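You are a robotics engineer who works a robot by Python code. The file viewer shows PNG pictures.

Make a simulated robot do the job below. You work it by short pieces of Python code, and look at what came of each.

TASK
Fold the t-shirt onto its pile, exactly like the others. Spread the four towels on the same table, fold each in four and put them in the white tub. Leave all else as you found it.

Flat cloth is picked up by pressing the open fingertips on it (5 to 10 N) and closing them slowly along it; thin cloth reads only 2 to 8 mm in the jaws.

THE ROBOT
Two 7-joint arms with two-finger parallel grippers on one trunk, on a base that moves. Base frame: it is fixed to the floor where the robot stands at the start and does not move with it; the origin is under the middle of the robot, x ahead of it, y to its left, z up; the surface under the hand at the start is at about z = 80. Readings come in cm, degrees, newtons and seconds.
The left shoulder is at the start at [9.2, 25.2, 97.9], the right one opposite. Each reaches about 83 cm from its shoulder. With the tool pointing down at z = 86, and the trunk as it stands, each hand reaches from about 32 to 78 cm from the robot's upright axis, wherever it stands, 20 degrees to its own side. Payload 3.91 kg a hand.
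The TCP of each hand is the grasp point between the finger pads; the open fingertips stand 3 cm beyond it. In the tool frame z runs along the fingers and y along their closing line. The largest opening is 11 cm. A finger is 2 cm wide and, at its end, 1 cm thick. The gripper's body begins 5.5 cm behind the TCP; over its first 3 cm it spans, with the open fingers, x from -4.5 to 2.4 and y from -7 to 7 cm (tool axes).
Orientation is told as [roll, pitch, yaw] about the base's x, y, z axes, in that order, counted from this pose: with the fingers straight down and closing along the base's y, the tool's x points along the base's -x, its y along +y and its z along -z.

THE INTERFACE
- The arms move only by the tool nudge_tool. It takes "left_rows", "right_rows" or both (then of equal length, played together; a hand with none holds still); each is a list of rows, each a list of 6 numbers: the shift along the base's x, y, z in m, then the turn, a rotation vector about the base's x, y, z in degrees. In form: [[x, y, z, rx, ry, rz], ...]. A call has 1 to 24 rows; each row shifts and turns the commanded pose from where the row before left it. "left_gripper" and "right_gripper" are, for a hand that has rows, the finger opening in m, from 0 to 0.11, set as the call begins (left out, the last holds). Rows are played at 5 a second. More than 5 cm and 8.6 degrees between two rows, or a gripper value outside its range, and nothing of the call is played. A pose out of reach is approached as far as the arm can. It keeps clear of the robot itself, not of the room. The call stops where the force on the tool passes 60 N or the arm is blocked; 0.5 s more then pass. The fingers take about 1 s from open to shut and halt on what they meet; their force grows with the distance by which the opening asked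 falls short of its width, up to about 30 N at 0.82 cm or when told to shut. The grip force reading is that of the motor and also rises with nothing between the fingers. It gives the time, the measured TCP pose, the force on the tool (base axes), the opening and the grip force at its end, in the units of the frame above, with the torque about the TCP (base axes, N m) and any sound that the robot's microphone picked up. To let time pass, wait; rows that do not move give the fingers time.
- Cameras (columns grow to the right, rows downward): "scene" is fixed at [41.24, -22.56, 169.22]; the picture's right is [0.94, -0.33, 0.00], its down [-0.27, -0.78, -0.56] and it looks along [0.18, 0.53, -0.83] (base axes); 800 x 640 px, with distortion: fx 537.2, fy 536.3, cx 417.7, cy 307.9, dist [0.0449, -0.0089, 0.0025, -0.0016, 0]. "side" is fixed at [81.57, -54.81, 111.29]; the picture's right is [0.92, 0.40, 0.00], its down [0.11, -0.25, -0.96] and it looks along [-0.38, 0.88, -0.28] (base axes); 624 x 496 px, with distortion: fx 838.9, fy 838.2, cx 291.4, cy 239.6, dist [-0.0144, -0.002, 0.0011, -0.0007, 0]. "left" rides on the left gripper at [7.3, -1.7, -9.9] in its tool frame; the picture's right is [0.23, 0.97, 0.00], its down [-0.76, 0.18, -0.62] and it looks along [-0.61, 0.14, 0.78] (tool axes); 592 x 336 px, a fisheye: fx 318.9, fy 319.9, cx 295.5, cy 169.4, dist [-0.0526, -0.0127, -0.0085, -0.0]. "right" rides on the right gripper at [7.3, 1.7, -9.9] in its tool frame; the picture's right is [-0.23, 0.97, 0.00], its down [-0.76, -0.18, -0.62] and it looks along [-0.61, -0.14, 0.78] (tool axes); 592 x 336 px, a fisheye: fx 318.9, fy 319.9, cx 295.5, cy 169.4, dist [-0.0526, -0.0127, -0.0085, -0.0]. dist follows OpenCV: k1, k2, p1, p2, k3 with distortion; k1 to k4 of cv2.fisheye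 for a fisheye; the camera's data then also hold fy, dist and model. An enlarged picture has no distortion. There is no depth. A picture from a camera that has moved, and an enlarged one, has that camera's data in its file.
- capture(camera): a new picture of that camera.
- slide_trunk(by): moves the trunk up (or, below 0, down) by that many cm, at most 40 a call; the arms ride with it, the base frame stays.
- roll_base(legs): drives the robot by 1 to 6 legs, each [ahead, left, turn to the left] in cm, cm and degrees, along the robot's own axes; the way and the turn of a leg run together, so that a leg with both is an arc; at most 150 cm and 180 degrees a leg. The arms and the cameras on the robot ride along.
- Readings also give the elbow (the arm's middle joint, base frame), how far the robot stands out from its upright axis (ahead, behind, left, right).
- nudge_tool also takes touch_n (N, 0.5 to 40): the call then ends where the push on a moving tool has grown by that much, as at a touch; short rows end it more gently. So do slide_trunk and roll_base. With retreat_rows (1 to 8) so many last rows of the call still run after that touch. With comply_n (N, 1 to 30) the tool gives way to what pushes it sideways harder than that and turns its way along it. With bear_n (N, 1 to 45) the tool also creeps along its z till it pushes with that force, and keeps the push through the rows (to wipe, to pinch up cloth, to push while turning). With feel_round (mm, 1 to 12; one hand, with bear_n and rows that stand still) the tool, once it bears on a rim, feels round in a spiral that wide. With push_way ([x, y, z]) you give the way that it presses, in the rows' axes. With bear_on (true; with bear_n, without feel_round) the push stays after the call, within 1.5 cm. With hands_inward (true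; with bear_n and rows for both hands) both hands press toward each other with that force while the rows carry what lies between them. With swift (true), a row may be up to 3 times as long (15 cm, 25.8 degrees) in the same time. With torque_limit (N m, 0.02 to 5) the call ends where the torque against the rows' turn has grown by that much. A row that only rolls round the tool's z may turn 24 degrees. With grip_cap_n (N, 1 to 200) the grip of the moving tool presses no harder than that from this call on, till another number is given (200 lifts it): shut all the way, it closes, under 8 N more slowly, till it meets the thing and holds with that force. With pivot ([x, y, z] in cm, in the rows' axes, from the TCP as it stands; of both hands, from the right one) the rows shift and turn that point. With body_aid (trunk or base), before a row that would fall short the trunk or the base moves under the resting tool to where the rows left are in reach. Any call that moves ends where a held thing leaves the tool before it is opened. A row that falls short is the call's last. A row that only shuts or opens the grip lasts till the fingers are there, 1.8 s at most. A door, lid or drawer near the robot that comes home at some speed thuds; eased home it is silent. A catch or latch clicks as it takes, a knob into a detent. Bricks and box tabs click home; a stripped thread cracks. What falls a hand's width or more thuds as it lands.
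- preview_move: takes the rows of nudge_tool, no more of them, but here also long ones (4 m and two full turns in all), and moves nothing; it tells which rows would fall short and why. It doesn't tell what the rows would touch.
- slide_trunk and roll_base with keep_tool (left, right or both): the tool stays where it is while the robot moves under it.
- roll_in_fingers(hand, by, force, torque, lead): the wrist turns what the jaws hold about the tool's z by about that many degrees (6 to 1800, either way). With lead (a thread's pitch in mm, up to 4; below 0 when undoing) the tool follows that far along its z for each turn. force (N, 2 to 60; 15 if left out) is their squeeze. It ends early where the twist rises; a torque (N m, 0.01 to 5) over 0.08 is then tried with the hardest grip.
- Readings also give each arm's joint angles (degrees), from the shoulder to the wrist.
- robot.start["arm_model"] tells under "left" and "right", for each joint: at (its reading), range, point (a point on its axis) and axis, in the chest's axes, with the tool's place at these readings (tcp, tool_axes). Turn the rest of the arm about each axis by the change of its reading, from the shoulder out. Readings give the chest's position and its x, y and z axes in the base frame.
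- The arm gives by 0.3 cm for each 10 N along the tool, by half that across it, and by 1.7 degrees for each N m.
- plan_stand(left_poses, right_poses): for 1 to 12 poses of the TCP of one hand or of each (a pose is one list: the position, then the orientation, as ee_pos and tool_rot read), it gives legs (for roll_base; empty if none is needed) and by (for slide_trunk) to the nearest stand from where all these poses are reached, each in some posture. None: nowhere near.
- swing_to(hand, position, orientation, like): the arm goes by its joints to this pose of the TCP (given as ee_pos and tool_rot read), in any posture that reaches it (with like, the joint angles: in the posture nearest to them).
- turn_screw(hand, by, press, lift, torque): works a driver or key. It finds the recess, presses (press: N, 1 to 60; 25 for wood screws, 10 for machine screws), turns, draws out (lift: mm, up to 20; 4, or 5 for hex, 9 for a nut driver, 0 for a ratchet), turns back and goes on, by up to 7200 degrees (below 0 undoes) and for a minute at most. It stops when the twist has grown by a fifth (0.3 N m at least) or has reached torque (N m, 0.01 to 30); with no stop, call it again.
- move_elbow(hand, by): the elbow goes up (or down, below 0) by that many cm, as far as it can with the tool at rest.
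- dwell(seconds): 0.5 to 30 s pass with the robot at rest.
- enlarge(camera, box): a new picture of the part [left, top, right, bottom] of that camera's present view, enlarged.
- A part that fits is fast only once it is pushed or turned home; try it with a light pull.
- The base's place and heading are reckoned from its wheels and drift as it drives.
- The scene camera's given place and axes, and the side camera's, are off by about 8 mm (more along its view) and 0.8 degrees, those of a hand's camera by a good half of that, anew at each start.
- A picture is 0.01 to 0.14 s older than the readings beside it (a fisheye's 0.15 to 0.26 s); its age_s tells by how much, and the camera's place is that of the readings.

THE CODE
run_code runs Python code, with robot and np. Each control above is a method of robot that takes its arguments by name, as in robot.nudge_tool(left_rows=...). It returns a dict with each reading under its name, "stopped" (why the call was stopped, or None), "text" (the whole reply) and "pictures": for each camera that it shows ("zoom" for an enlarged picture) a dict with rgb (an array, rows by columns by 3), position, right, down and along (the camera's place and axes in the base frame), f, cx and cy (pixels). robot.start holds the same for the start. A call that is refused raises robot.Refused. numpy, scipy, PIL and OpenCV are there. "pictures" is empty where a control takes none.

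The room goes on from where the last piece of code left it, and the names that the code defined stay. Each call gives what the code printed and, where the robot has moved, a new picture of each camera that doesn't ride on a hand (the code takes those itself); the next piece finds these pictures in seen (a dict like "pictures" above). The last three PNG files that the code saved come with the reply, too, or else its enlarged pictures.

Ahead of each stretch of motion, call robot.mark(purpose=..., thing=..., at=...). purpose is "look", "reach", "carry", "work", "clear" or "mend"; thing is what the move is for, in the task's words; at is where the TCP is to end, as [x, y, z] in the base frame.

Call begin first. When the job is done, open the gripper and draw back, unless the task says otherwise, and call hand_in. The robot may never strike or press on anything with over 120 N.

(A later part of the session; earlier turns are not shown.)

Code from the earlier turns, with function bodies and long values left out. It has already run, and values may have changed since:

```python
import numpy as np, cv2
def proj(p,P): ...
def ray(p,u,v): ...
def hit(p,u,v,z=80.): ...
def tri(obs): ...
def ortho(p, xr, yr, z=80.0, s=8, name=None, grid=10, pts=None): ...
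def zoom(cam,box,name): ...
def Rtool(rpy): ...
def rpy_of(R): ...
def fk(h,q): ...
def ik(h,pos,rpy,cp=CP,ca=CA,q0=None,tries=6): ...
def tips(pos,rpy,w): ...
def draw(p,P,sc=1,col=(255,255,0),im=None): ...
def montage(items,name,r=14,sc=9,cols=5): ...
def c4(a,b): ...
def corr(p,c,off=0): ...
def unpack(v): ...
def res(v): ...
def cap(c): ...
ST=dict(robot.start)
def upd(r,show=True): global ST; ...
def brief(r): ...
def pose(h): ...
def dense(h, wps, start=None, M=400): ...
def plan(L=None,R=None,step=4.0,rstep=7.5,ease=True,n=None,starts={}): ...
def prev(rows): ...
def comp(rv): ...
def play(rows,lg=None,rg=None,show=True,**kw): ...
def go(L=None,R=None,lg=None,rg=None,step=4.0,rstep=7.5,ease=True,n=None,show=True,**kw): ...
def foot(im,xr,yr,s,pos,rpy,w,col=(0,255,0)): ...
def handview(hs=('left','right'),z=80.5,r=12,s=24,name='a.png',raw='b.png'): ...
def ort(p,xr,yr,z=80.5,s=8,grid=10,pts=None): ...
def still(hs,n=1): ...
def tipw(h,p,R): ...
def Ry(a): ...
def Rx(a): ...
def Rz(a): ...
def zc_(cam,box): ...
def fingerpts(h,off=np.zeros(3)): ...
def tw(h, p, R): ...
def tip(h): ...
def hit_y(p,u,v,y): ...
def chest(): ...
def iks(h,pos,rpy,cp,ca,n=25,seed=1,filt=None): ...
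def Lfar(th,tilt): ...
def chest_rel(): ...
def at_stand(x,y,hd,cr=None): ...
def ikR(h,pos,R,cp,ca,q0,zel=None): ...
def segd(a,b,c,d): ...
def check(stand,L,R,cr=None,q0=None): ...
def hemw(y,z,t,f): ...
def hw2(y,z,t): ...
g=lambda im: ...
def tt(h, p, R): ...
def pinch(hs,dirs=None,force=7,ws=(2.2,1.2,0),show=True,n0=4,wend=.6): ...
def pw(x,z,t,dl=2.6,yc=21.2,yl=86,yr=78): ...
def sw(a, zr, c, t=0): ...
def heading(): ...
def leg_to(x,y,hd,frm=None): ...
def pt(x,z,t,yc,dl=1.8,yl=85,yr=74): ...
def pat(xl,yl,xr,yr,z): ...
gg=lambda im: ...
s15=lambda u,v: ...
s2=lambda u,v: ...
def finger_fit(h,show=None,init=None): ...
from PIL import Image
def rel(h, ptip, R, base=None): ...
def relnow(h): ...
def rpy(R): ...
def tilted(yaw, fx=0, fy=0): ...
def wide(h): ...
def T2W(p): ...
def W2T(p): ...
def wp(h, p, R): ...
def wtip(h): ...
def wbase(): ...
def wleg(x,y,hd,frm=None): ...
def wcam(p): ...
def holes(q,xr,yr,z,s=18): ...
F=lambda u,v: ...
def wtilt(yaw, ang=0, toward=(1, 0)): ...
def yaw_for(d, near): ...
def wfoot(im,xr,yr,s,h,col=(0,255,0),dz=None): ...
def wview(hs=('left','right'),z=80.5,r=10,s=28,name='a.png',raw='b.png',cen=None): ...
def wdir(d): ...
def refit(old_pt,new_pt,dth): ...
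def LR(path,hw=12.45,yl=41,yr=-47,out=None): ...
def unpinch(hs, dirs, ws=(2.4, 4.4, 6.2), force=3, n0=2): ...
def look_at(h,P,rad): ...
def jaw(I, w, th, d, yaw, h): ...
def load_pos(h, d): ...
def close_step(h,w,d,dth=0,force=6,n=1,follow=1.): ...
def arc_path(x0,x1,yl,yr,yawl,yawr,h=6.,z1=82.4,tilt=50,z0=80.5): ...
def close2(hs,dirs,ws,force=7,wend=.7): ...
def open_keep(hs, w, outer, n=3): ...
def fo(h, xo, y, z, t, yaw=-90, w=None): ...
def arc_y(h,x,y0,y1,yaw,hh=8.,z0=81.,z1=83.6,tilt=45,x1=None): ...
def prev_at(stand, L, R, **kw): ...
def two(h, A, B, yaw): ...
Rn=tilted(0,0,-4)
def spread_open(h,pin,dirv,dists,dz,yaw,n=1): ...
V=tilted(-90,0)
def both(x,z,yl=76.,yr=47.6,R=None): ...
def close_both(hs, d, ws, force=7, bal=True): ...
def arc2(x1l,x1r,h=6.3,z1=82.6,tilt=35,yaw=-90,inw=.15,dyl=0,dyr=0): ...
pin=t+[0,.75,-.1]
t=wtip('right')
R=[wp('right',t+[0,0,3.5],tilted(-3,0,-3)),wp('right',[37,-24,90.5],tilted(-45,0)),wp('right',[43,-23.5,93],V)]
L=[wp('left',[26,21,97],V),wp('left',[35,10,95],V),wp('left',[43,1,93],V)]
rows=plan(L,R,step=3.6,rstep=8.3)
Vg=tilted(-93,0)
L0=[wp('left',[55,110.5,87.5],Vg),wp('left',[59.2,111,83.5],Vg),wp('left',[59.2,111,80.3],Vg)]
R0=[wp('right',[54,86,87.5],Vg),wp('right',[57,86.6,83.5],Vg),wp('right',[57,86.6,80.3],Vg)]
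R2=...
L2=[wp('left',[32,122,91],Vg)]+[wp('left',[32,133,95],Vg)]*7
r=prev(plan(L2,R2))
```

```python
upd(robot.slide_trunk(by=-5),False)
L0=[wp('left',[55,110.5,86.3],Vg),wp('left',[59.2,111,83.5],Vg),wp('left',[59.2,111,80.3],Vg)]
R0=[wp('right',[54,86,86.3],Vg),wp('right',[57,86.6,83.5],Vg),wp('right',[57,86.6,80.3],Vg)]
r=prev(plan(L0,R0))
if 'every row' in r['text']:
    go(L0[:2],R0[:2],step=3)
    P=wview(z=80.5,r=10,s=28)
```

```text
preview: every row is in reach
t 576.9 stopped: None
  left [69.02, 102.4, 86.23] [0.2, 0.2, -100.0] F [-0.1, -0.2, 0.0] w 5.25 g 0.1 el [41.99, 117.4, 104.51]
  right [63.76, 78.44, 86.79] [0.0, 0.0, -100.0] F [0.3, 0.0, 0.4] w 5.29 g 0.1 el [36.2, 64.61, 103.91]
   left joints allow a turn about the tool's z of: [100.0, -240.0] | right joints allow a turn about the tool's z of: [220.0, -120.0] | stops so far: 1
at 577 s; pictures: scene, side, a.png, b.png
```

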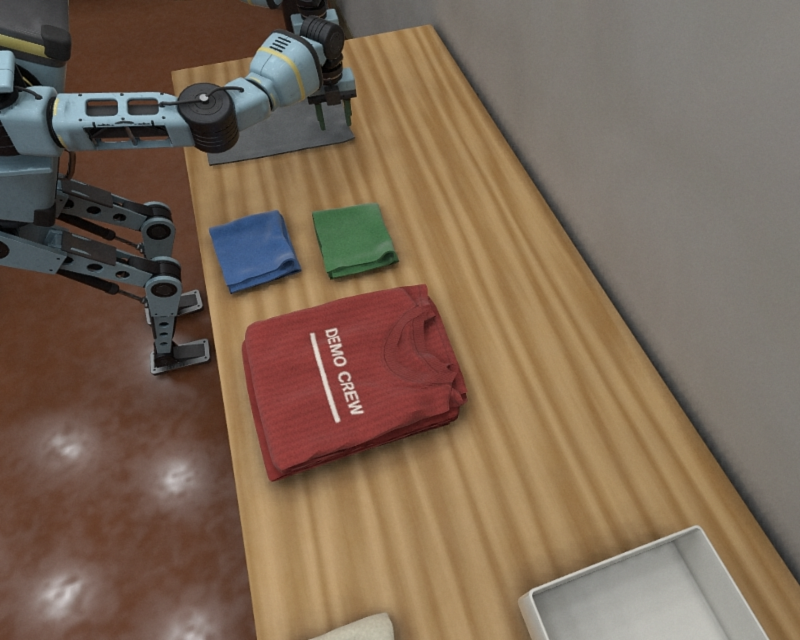

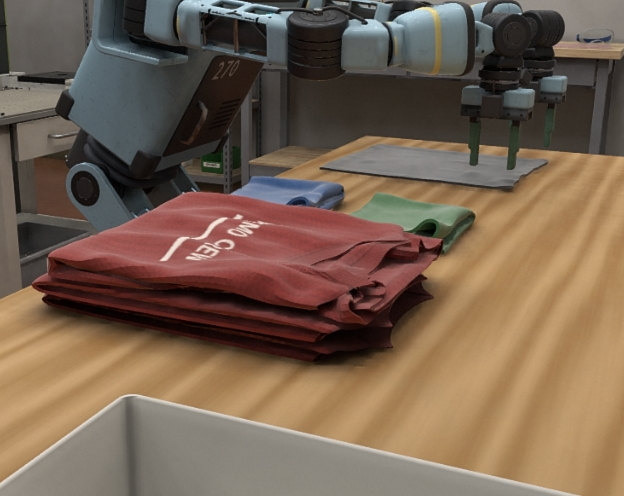

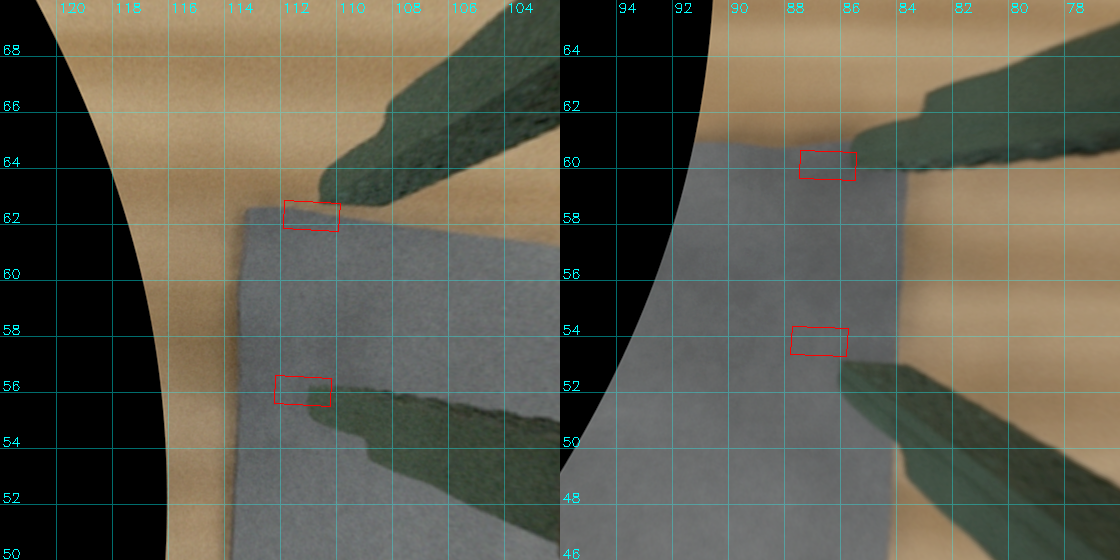

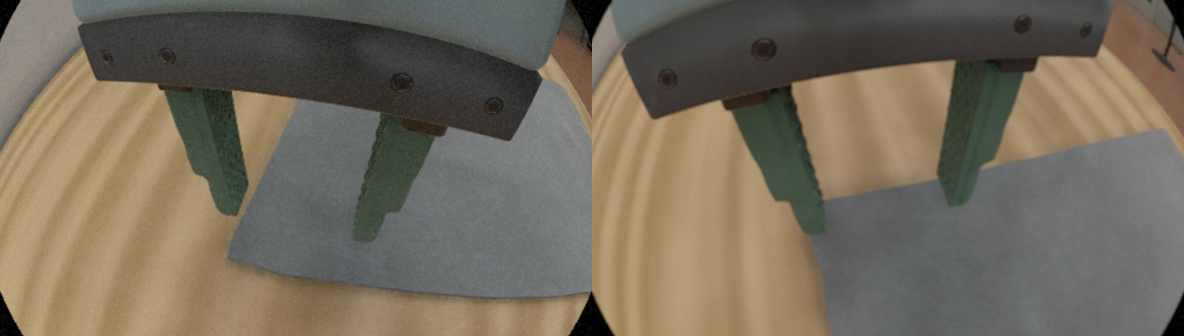

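```python
import inspect
print(wtip('left'),wtip('right'),wbase())
```

```text
[ 59.18 111.04  83.43] [56.97 86.6  83.49] [-9.59 98.24  1.22]
at 577 s; pictures: none, as the robot has not moved
```

```python
P=wview(z=80.5,r=10,s=28)
print(ST['left_grip_width'],ST['right_grip_width'])
```

```text
5.25 5.29
at 577 s; pictures: a.png, b.png
```

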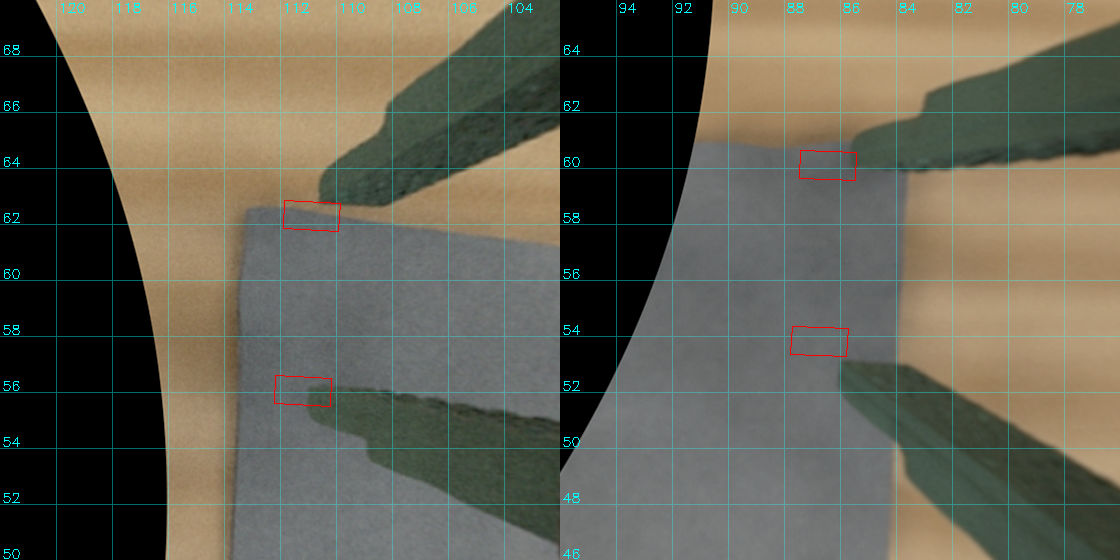

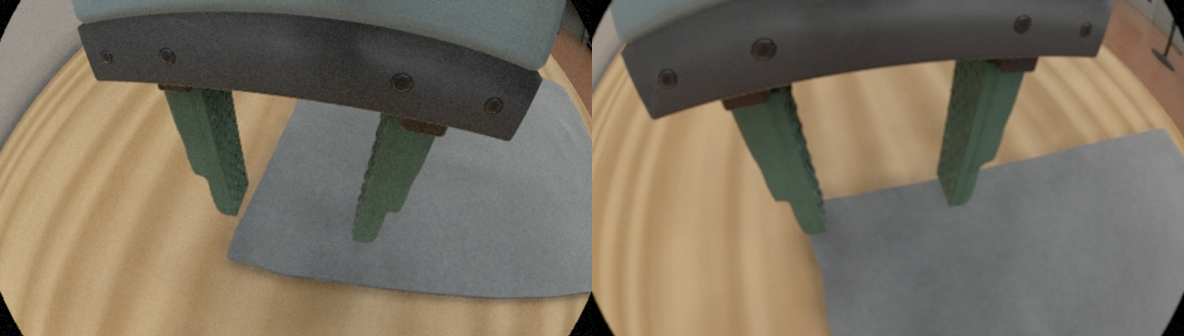

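```python
robot.mark(purpose="reach",thing="grey towel",at=W2T(np.array([58.8,111.2,83.4])).tolist())
go([wp('left',[58.75,111.1,80.35],tilted(-94,-.9))],[wp('right',[57.0,86.0,80.4],tilted(-93,-.4))],step=2)
play(still(['left','right'],2),bear_n=7)
robot.mark(purpose="work",thing="grey towel",at=W2T(np.array([34.3,112.5,85.])).tolist())
close_both(['left','right'],(1,-.06),(4.0,2.7,1.5,0))
P=wview(z=80.5,r=10,s=28)
```

```text
t 577.9 stopped: None
  left [68.58, 102.44, 83.16] [-0.8, -0.1, -101.5] F [0.5, 0.0, 0.6] w 5.25 g 0.1 el [41.79, 117.11, 103.0]
  right [63.8, 77.89, 83.82] [-0.3, 0.1, -100.4] F [-0.3, 0.3, 3.8] w 5.29 g 0.1 el [36.0, 64.61, 102.51]
   left joints allow a turn about the tool's z of: [100.0, -240.0] | right joints allow a turn about the tool's z of: [240.0, -120.0] | stops so far: 1
t 578.8 stopped: None
  left [68.6, 102.45, 83.01] [-0.7, -0.1, -101.5] F [0.2, 0.3, 5.3] w 5.25 g 0.0 el [41.79, 117.1, 102.91]
  right [63.79, 77.89, 83.78] [-0.2, 0.1, -100.4] F [0.1, -0.5, 5.9] w 5.29 g 0.2 el [36.0, 64.61, 102.51]
   left joints allow a turn about the tool's z of: [100.0, -240.0] | right joints allow a turn about the tool's z of: [240.0, -120.0] | stops so far: 1
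4.0 [('l', [58.2, 111.0, 80.2], 3.98, 7.5, 0.4, 0.2), ('r', [56.5, 86.1, 80.5], 3.93, 6.2, -0.6, 0.1)] 579.6
2.7 [('l', [57.6, 111.2, 80.2], 2.64, 7.2, -0.7, 0.5), ('r', [55.9, 86.1, 80.5], 2.53, 5.7, -0.5, 0.4)] 580.4
1.5 [('l', [57.0, 111.1, 80.2], 1.63, 7.3, -0.7, 5.2), ('r', [55.4, 86.2, 80.5], 1.45, 5.4, -0.0, 4.7)] 581.3
0 [('l', [56.5, 111.2, 80.3], 0.58, 7.7, 0.1, 22.2), ('r', [55.0, 86.2, 80.5], 0.95, 6.7, -0.9, 28.9)] 582.3
at 582 s; pictures: scene, side, a.png, b.png
```

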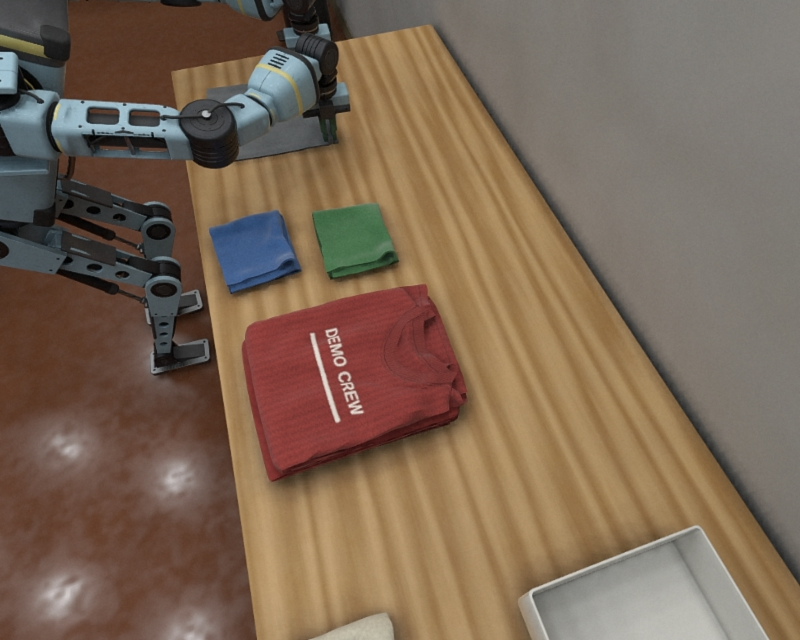

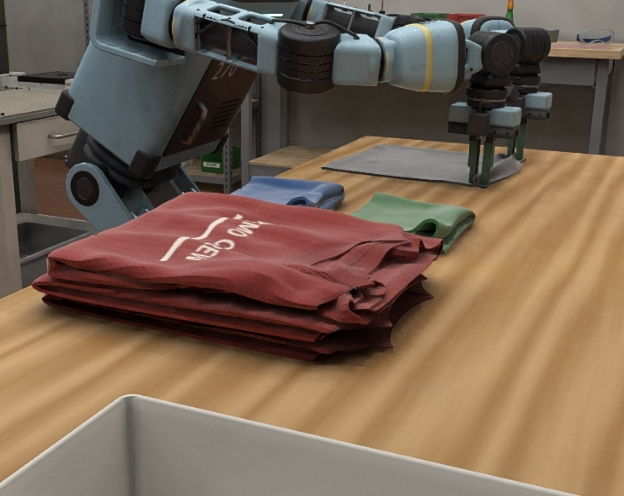

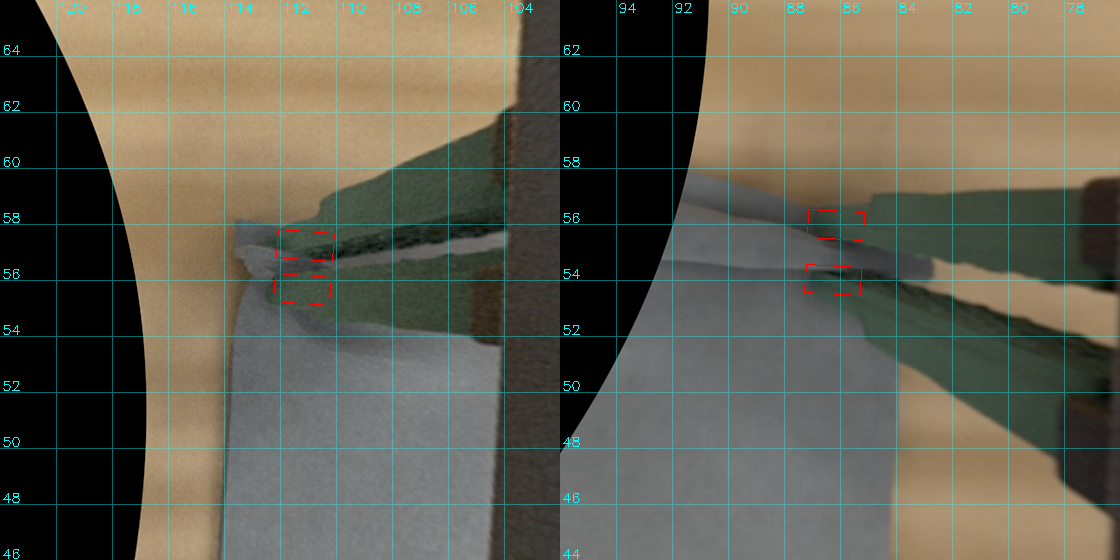

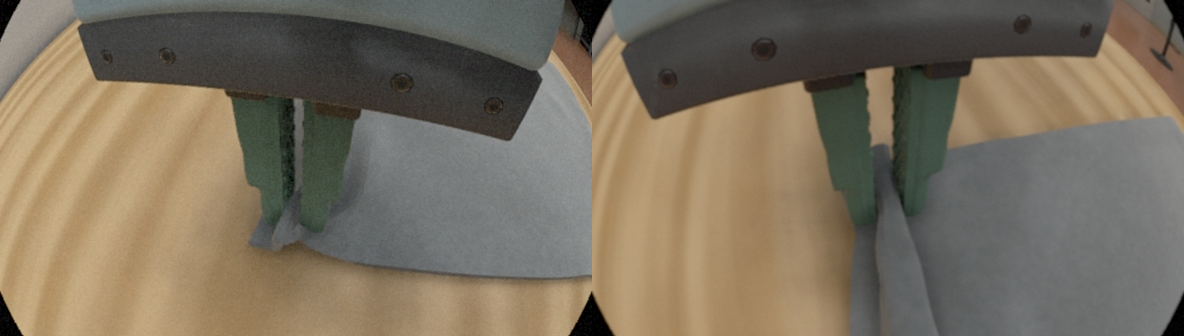

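```python
L,R=arc2(34.3,32.1,h=7.3,tilt=38,yaw=-93.5,dyl=1.45,dyr=1.1)
rows=plan(L,R,step=2.2,rstep=7)
r=prev(rows)
if 'every row' in r['text']:
    play(rows)
    P=wview(z=81,r=12,s=24,cen={'left':[32,110],'right':[30,88]})
    print(wtip('left'),wtip('right'))
```

```text
preview: every row is in reach
t 585.8 stopped: None
  left [42.72, 107.19, 84.45] [37.6, 2.3, -100.0] F [0.0, -0.4, 0.8] w 0.56 g 21.5 el [35.21, 138.8, 94.39]
  right [37.37, 82.64, 84.93] [37.5, 2.3, -100.1] F [-0.2, 0.0, -0.9] w 0.95 g 29.0 el [30.62, 53.59, 101.0]
   left joints allow a turn about the tool's z of: [220.0, -240.0] | right joints allow a turn about the tool's z of: [170.0, -240.0] | stops so far: 1
[ 34.31 112.48  82.28] [32.09 87.45 82.25]
at 586 s; pictures: scene, side, a.png, b.png
```

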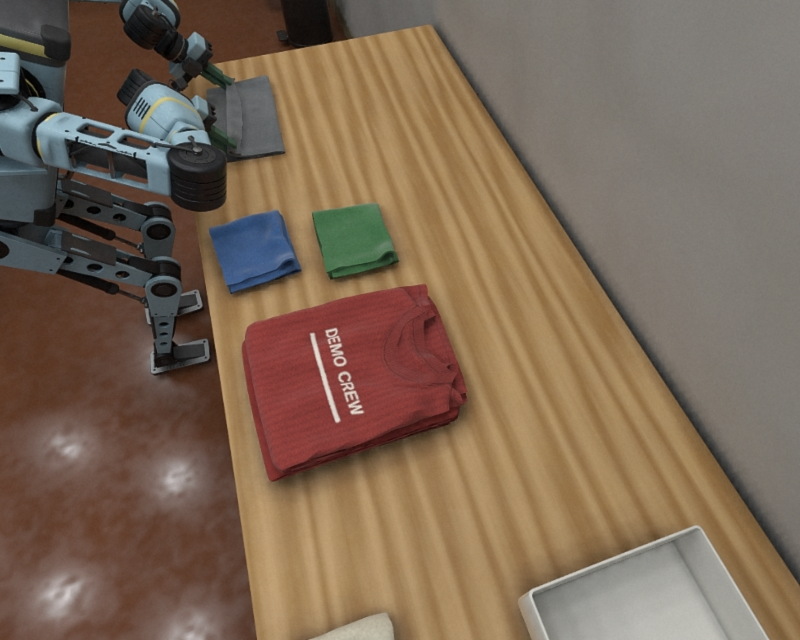

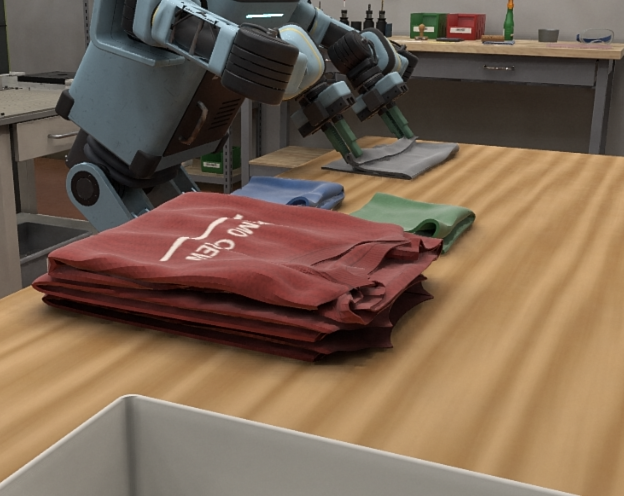

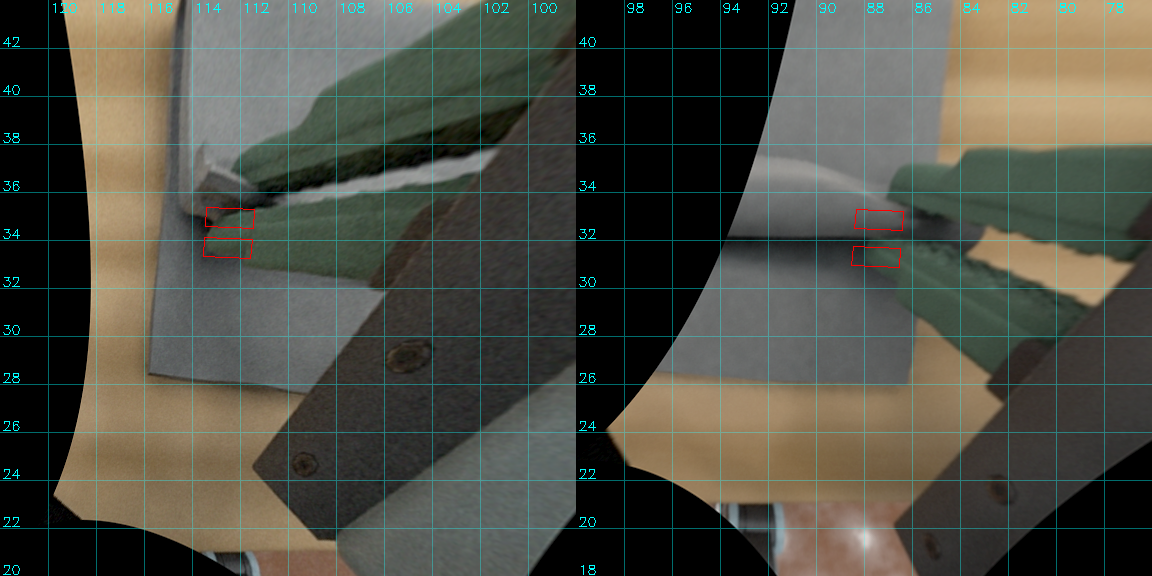

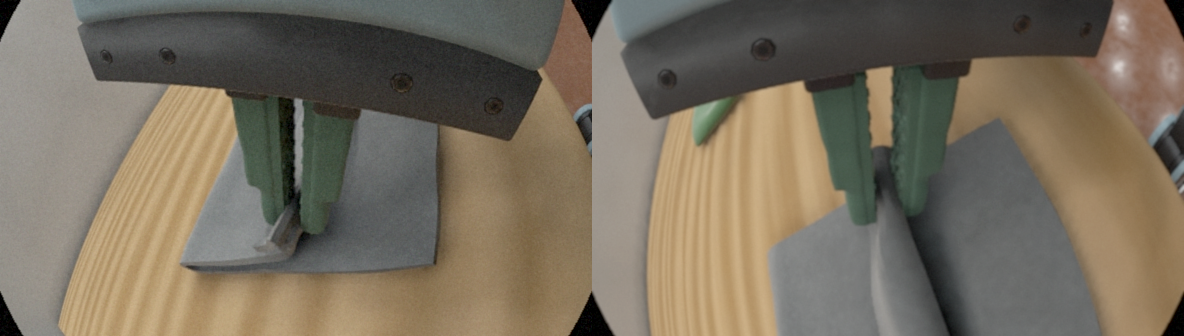

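```python
open_keep(['left','right'],6.5,(.8,0,.6))
P=wview(z=81.3,r=12,s=24,cen={'left':[34,110],'right':[32,88]})
print(wtip('left'),wtip('right'))
zc_('scene',[170,50,320,170])
```

```text
[ 36.7  112.37  84.02] [34.23 87.25 83.97]
at 587 s; pictures: scene, side, a.png, b.png
```

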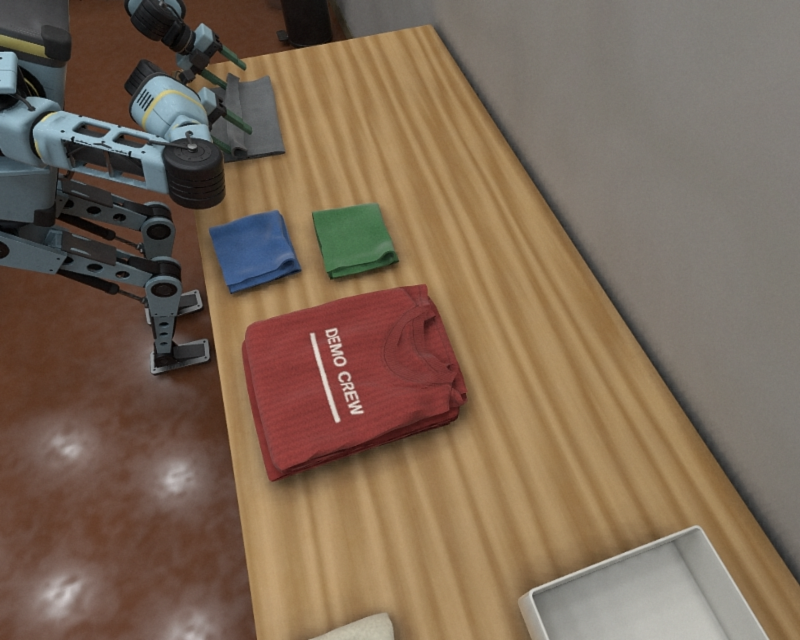

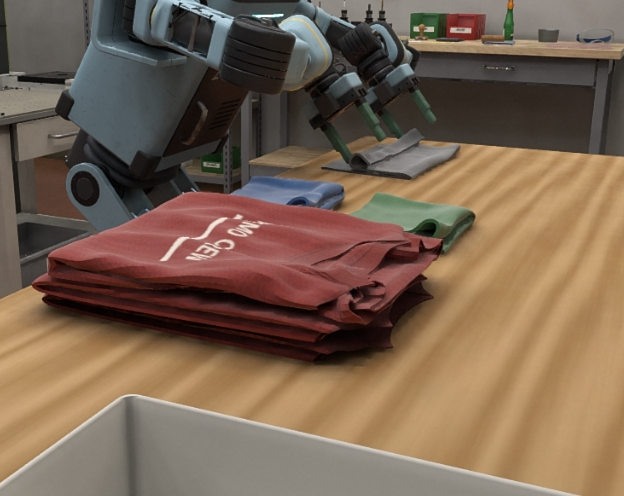

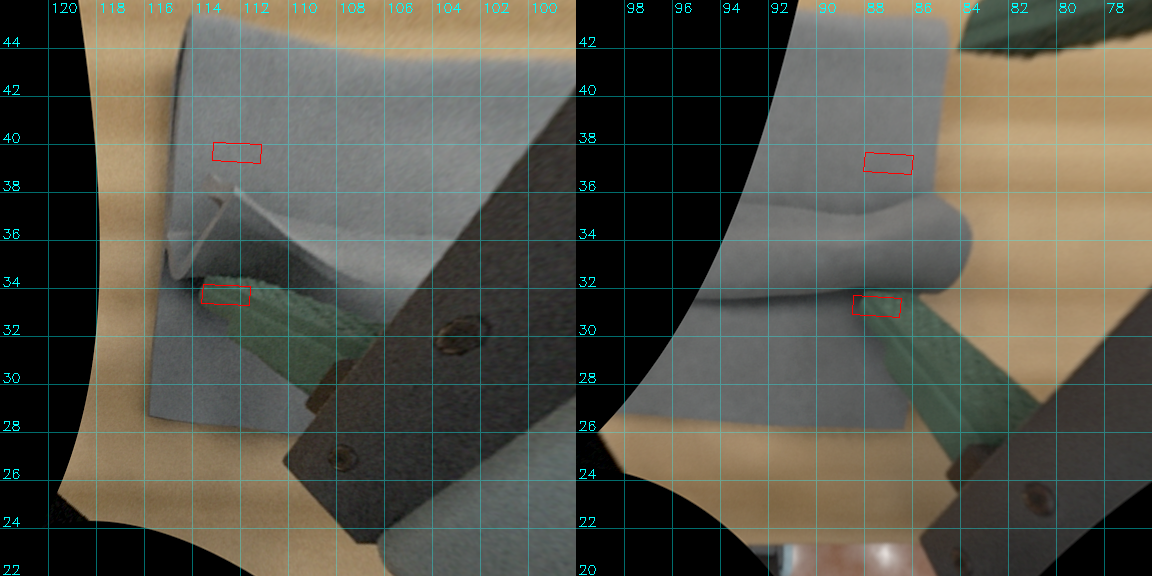

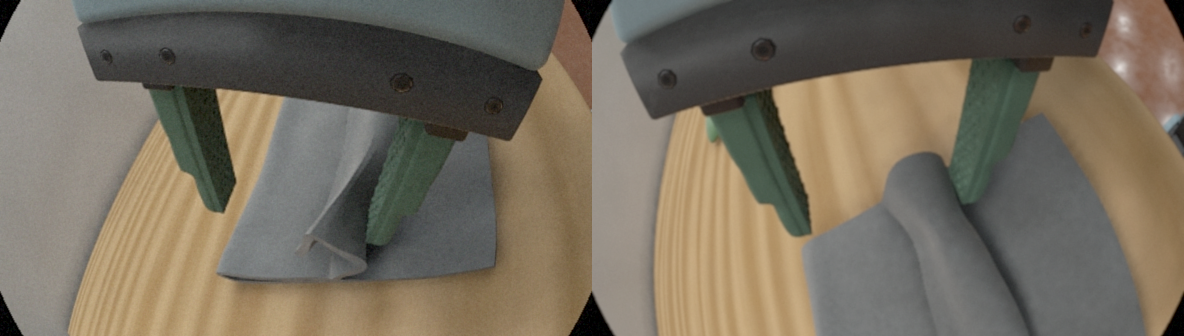

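```python
pat=[(5.5,1.8,84.6,20),(5.4,4,82.5,2),(5,4.5,81.55,-5),(1,4.2,81.4,-6),(-3,3.6,81.4,-7),(-3.8,3.4,84.5,-5)]
L=[fo('left',34.3+a,112.6-b-.06*a,z,t,yaw=-93.5) for a,b,z,t in pat]
R=[fo('right',32.1+a,87.3+b-.06*a,z,t,yaw=-93.5) for a,b,z,t in pat]
rows=plan(L[:3],R[:3],step=2.5)
r=prev(plan(L,R,step=2.5))
if 'every row' in r['text']:
    play(rows)
    go(L[3:],R[3:],step=1.8)
    P=wview(z=81,r=14,s=20,cen={'left':[34,106],'right':[32,90]})
    print(wtip('left'),wtip('right'))
```

```text
preview: every row is in reach
t 588.8 stopped: None
  left [45.45, 102.22, 84.71] [-5.3, -0.1, -100.9] F [0.3, -0.4, 0.3] w 6.54 g 0.0 el [40.09, 131.71, 99.2]
  right [41.21, 86.55, 85.14] [-4.9, -0.2, -100.6] F [0.3, 0.6, 0.5] w 6.54 g 0.0 el [32.9, 57.2, 101.78]
   left joints allow a turn about the tool's z of: [150.0, -190.0] | right joints allow a turn about the tool's z of: [170.0, -170.0] | stops so far: 1
t 590.8 stopped: None
  left [36.94, 105.22, 87.56] [-5.0, -0.2, -100.7] F [-0.1, -0.4, 0.1] w 6.54 g 0.0 el [39.39, 135.3, 100.9]
  right [32.48, 86.96, 88.06] [-5.2, -0.7, -100.7] F [0.2, 0.1, 0.8] w 6.54 g 0.0 el [32.69, 56.31, 102.69]
   left joints allow a turn about the tool's z of: [170.0, -170.0] | right joints allow a turn about the tool's z of: [160.0, -180.0] | stops so far: 1
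[ 26.73 109.8   84.77] [24.59 91.1  84.77]
at 591 s; pictures: scene, side, a.png, b.png
```

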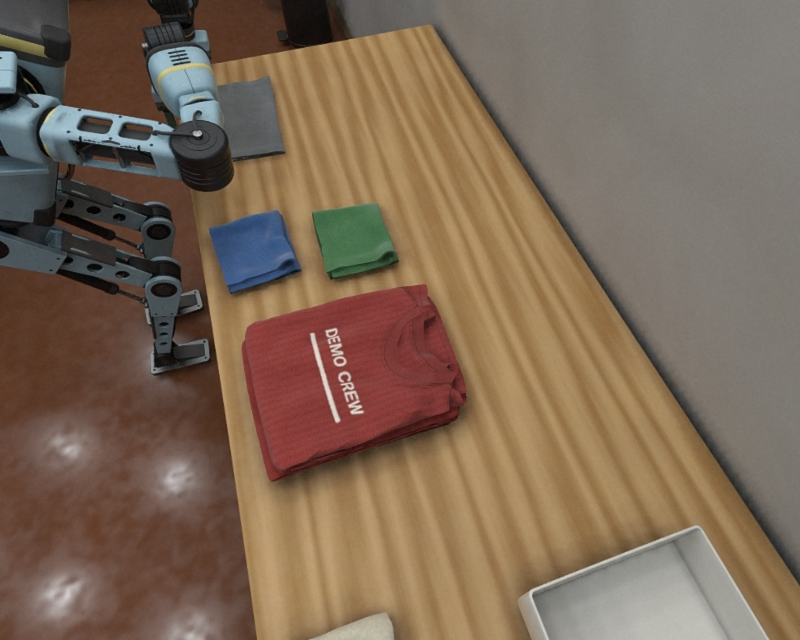

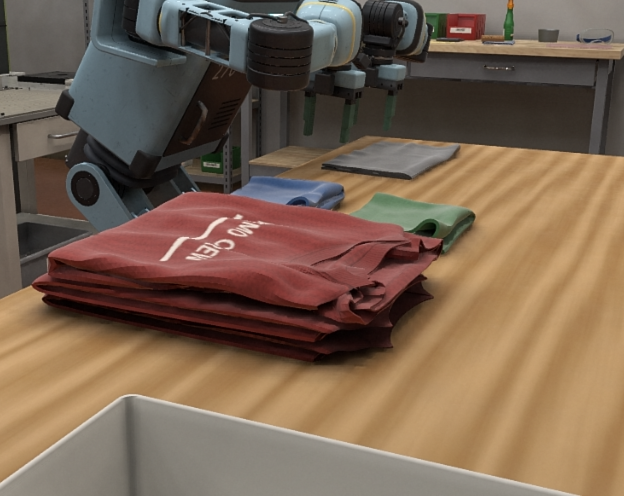

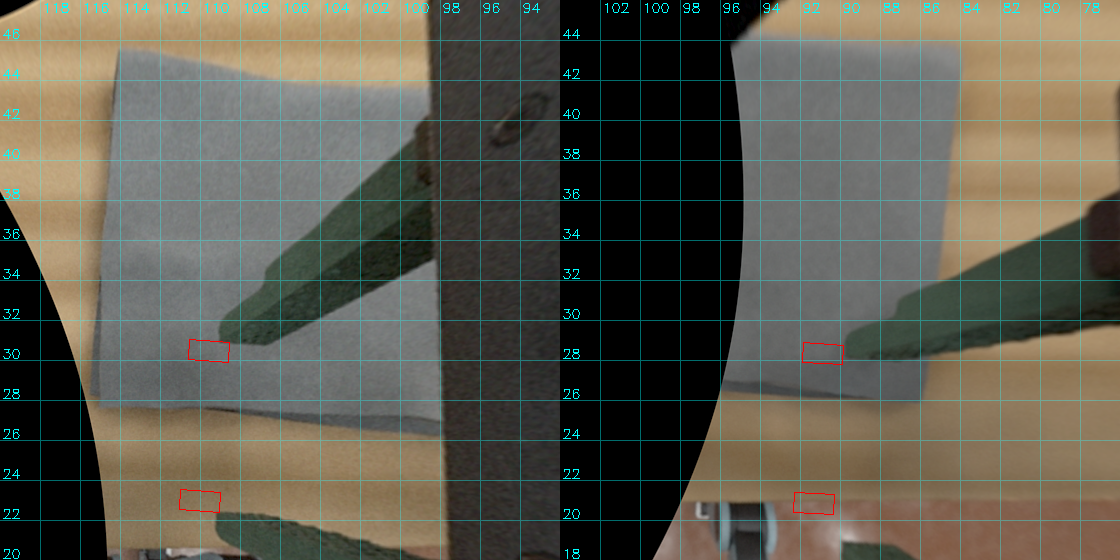

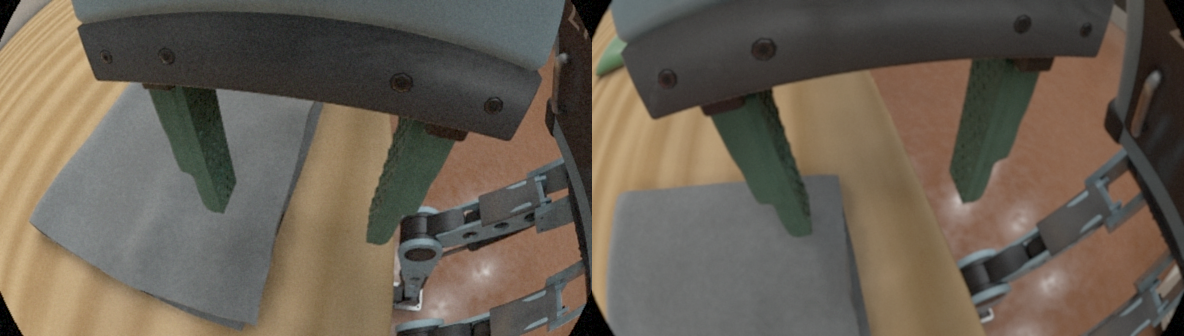

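```python
Lw=[wp('left',[28,120,92],tilted(-93,0)),wp('left',[30,133,95],tilted(-90,0))]
Rw=[wp('right',[31,100,89],tilted(-50,0)),wp('right',[36.3,110.6,84.3],tilted(-3.5,0))]
r=prev(plan(Lw,Rw))
Rw2=Rw+[wp('right',[36.3,110.6,80.8],tilted(-3.5,0,-.7))]+arc_y('right',36.2,108,92.2,-3.5,hh=7,z0=80.7,z1=83.7,tilt=40,x1=35.2)
Lw2=Lw+[Lw[-1]]*6
r=prev(plan(Lw2,Rw2))
```

```text
preview: every row is in reach
preview: every row is in reach
at 591 s; pictures: scene, side
```

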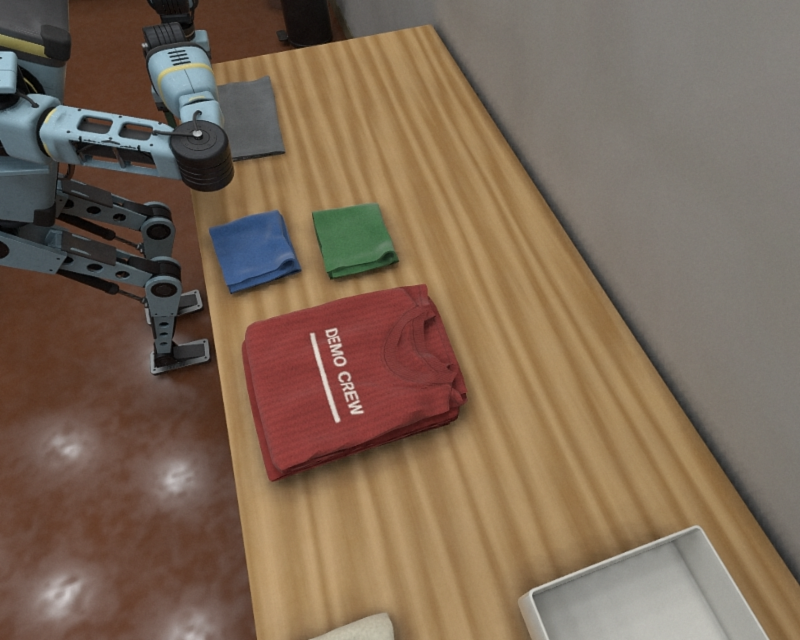

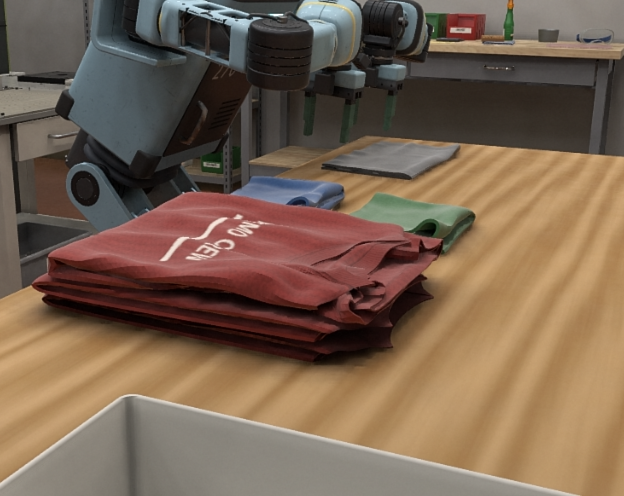

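```python
robot.mark(purpose="reach",thing="grey towel",at=W2T(np.array([36.3,110.6,83.8])).tolist())
go(Lw,Rw,rg=6.0)
P=wview(hs=('right',),z=81,r=14,s=24)
print(wtip('right'))
```

```text
t 594.0 stopped: None
  left [42.81, 127.92, 97.8] [0.2, -0.3, -97.4] F [0.2, 0.0, 0.5] w 6.54 g 0.0 el [25.4, 152.09, 108.3]
  right [46.33, 104.83, 87.6] [0.1, 0.0, -10.7] F [0.4, 0.2, 0.5] w 6.04 g 0.0 el [37.29, 75.29, 105.8]
   left joints allow a turn about the tool's z of: [130.0, -210.0] | right joints allow a turn about the tool's z of: [270.0, -80.0] | stops so far: 1
[ 36.36 110.59  84.3 ]
at 594 s; pictures: scene, side, a.png, b.png
```

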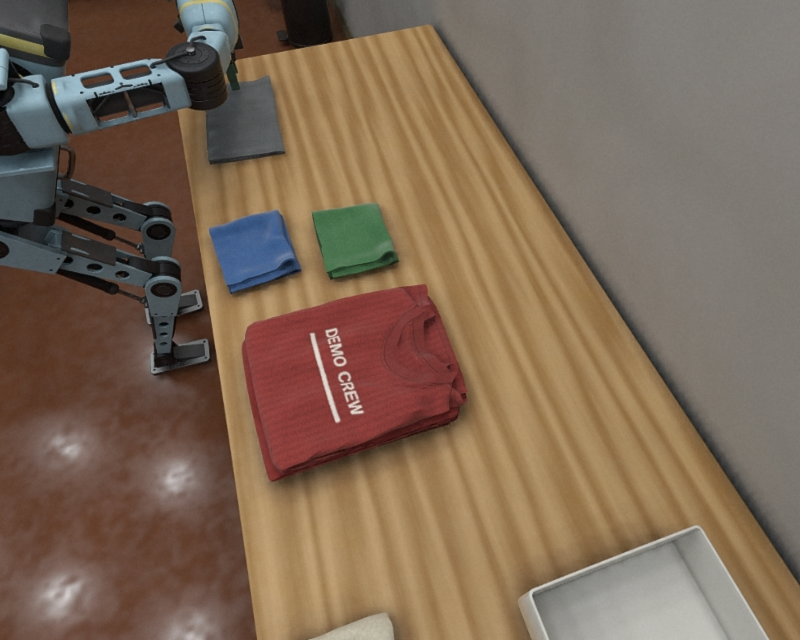

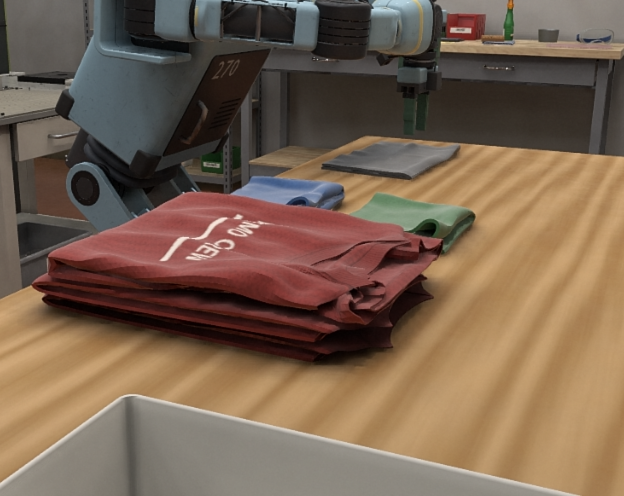

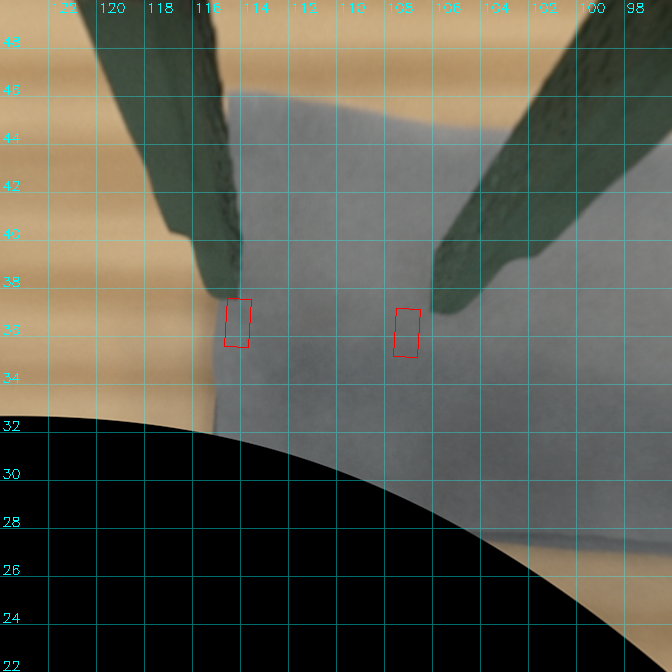

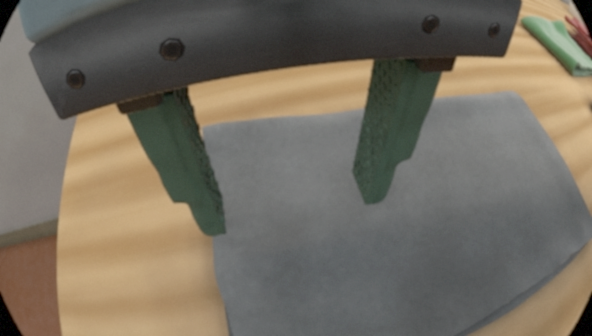

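```python
go(None,[wp('right',[36.5,110.9,80.8],tilted(-3.5,0,-.7))],step=2)
play(still(['right'],2),bear_n=8)
robot.mark(purpose="work",thing="grey towel",at=W2T(np.array([35.2,92.2,86.])).tolist())
close_both(['right'],(.06,1),(4.7,3.4,2.3,0),force=8)
P=wview(hs=('right',),z=81,r=14,s=24)
print(wtip('right'))
```

```text
t 594.9 stopped: None
  left [42.83, 127.85, 97.83] [0.3, -0.3, -97.4] F [0.0, 0.1, 0.6] w 6.54 g 0.1 el [25.4, 152.09, 108.3]
  right [46.46, 105.21, 84.17] [-0.4, 0.1, -10.8] F [0.4, -0.5, 2.3] w 6.04 g 0.1 el [37.1, 76.0, 104.12]
   right joints allow a turn about the tool's z of: [270.0, -80.0] | stops so far: 1
t 595.5 stopped: None
  left [42.82, 127.85, 97.83] [0.3, -0.3, -97.4] F [0.0, -0.1, 0.4] w 6.54 g 0.0 el [25.4, 152.09, 108.3]
  right [46.46, 105.18, 84.03] [-0.3, 0.0, -10.8] F [0.2, -0.9, 4.1] w 6.04 g 0.0 el [37.08, 75.9, 104.01]
   right joints allow a turn about the tool's z of: [270.0, -80.0] | stops so far: 1
4.7 [('r', [36.4, 110.3, 80.7], 4.52, 5.0, -0.5, 0.0)] 596.4
3.4 [('r', [36.3, 109.8, 80.6], 3.37, 6.8, 0.0, 0.2)] 597.2
2.3 [('r', [36.4, 109.2, 80.6], 2.21, 7.2, -1.0, 2.1)] 598.0
0 [('r', [36.3, 108.5, 80.6], 1.16, 8.9, -1.4, 28.0)] 599.0
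[ 36.29 108.52  80.64]
at 599 s; pictures: scene, side, a.png, b.png
```

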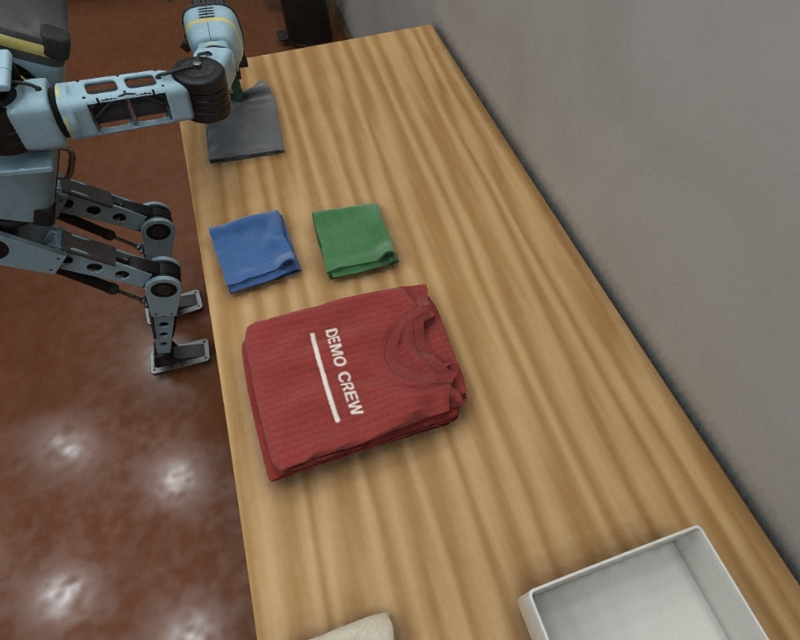

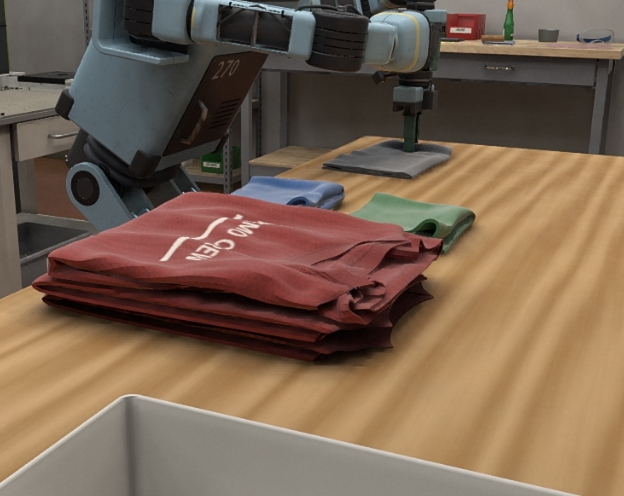

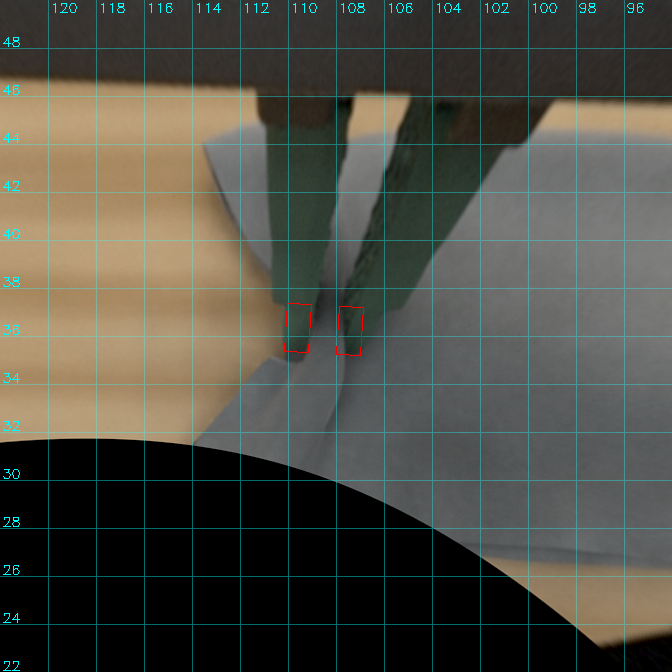

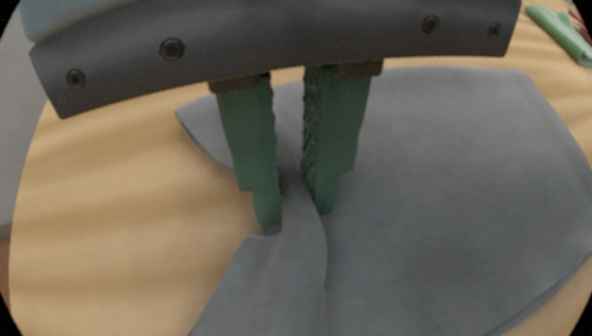

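```python
Rw=arc_y('right',36.3,108.5,92.2,-3.5,hh=6.3,z0=80.7,z1=83.6,tilt=40,x1=35.25)
rows=plan(None,Rw,step=2.0,rstep=7)
r=prev(rows)
if 'every row' in r['text']:
    play(rows)
    P=wview(hs=('right',),z=81.5,r=14,s=24)
    print(wtip('right'))
    zc_('side',[280,100,500,220])
```

```text
preview: every row is in reach
t 602.0 stopped: None
  left [42.83, 127.87, 97.82] [0.3, -0.3, -97.4] F [-0.1, -0.1, 0.7] w 6.54 g 0.1 el [25.4, 152.09, 108.3]
  right [42.65, 84.77, 85.91] [39.9, 2.4, -9.9] F [0.9, 1.1, 0.7] w 1.09 g 25.8 el [23.5, 47.49, 98.22]
   right joints allow a turn about the tool's z of: [280.0, -60.0] | stops so far: 1
[35.22 92.15 83.31]
at 602 s; pictures: scene, side, a.png, b.png
```

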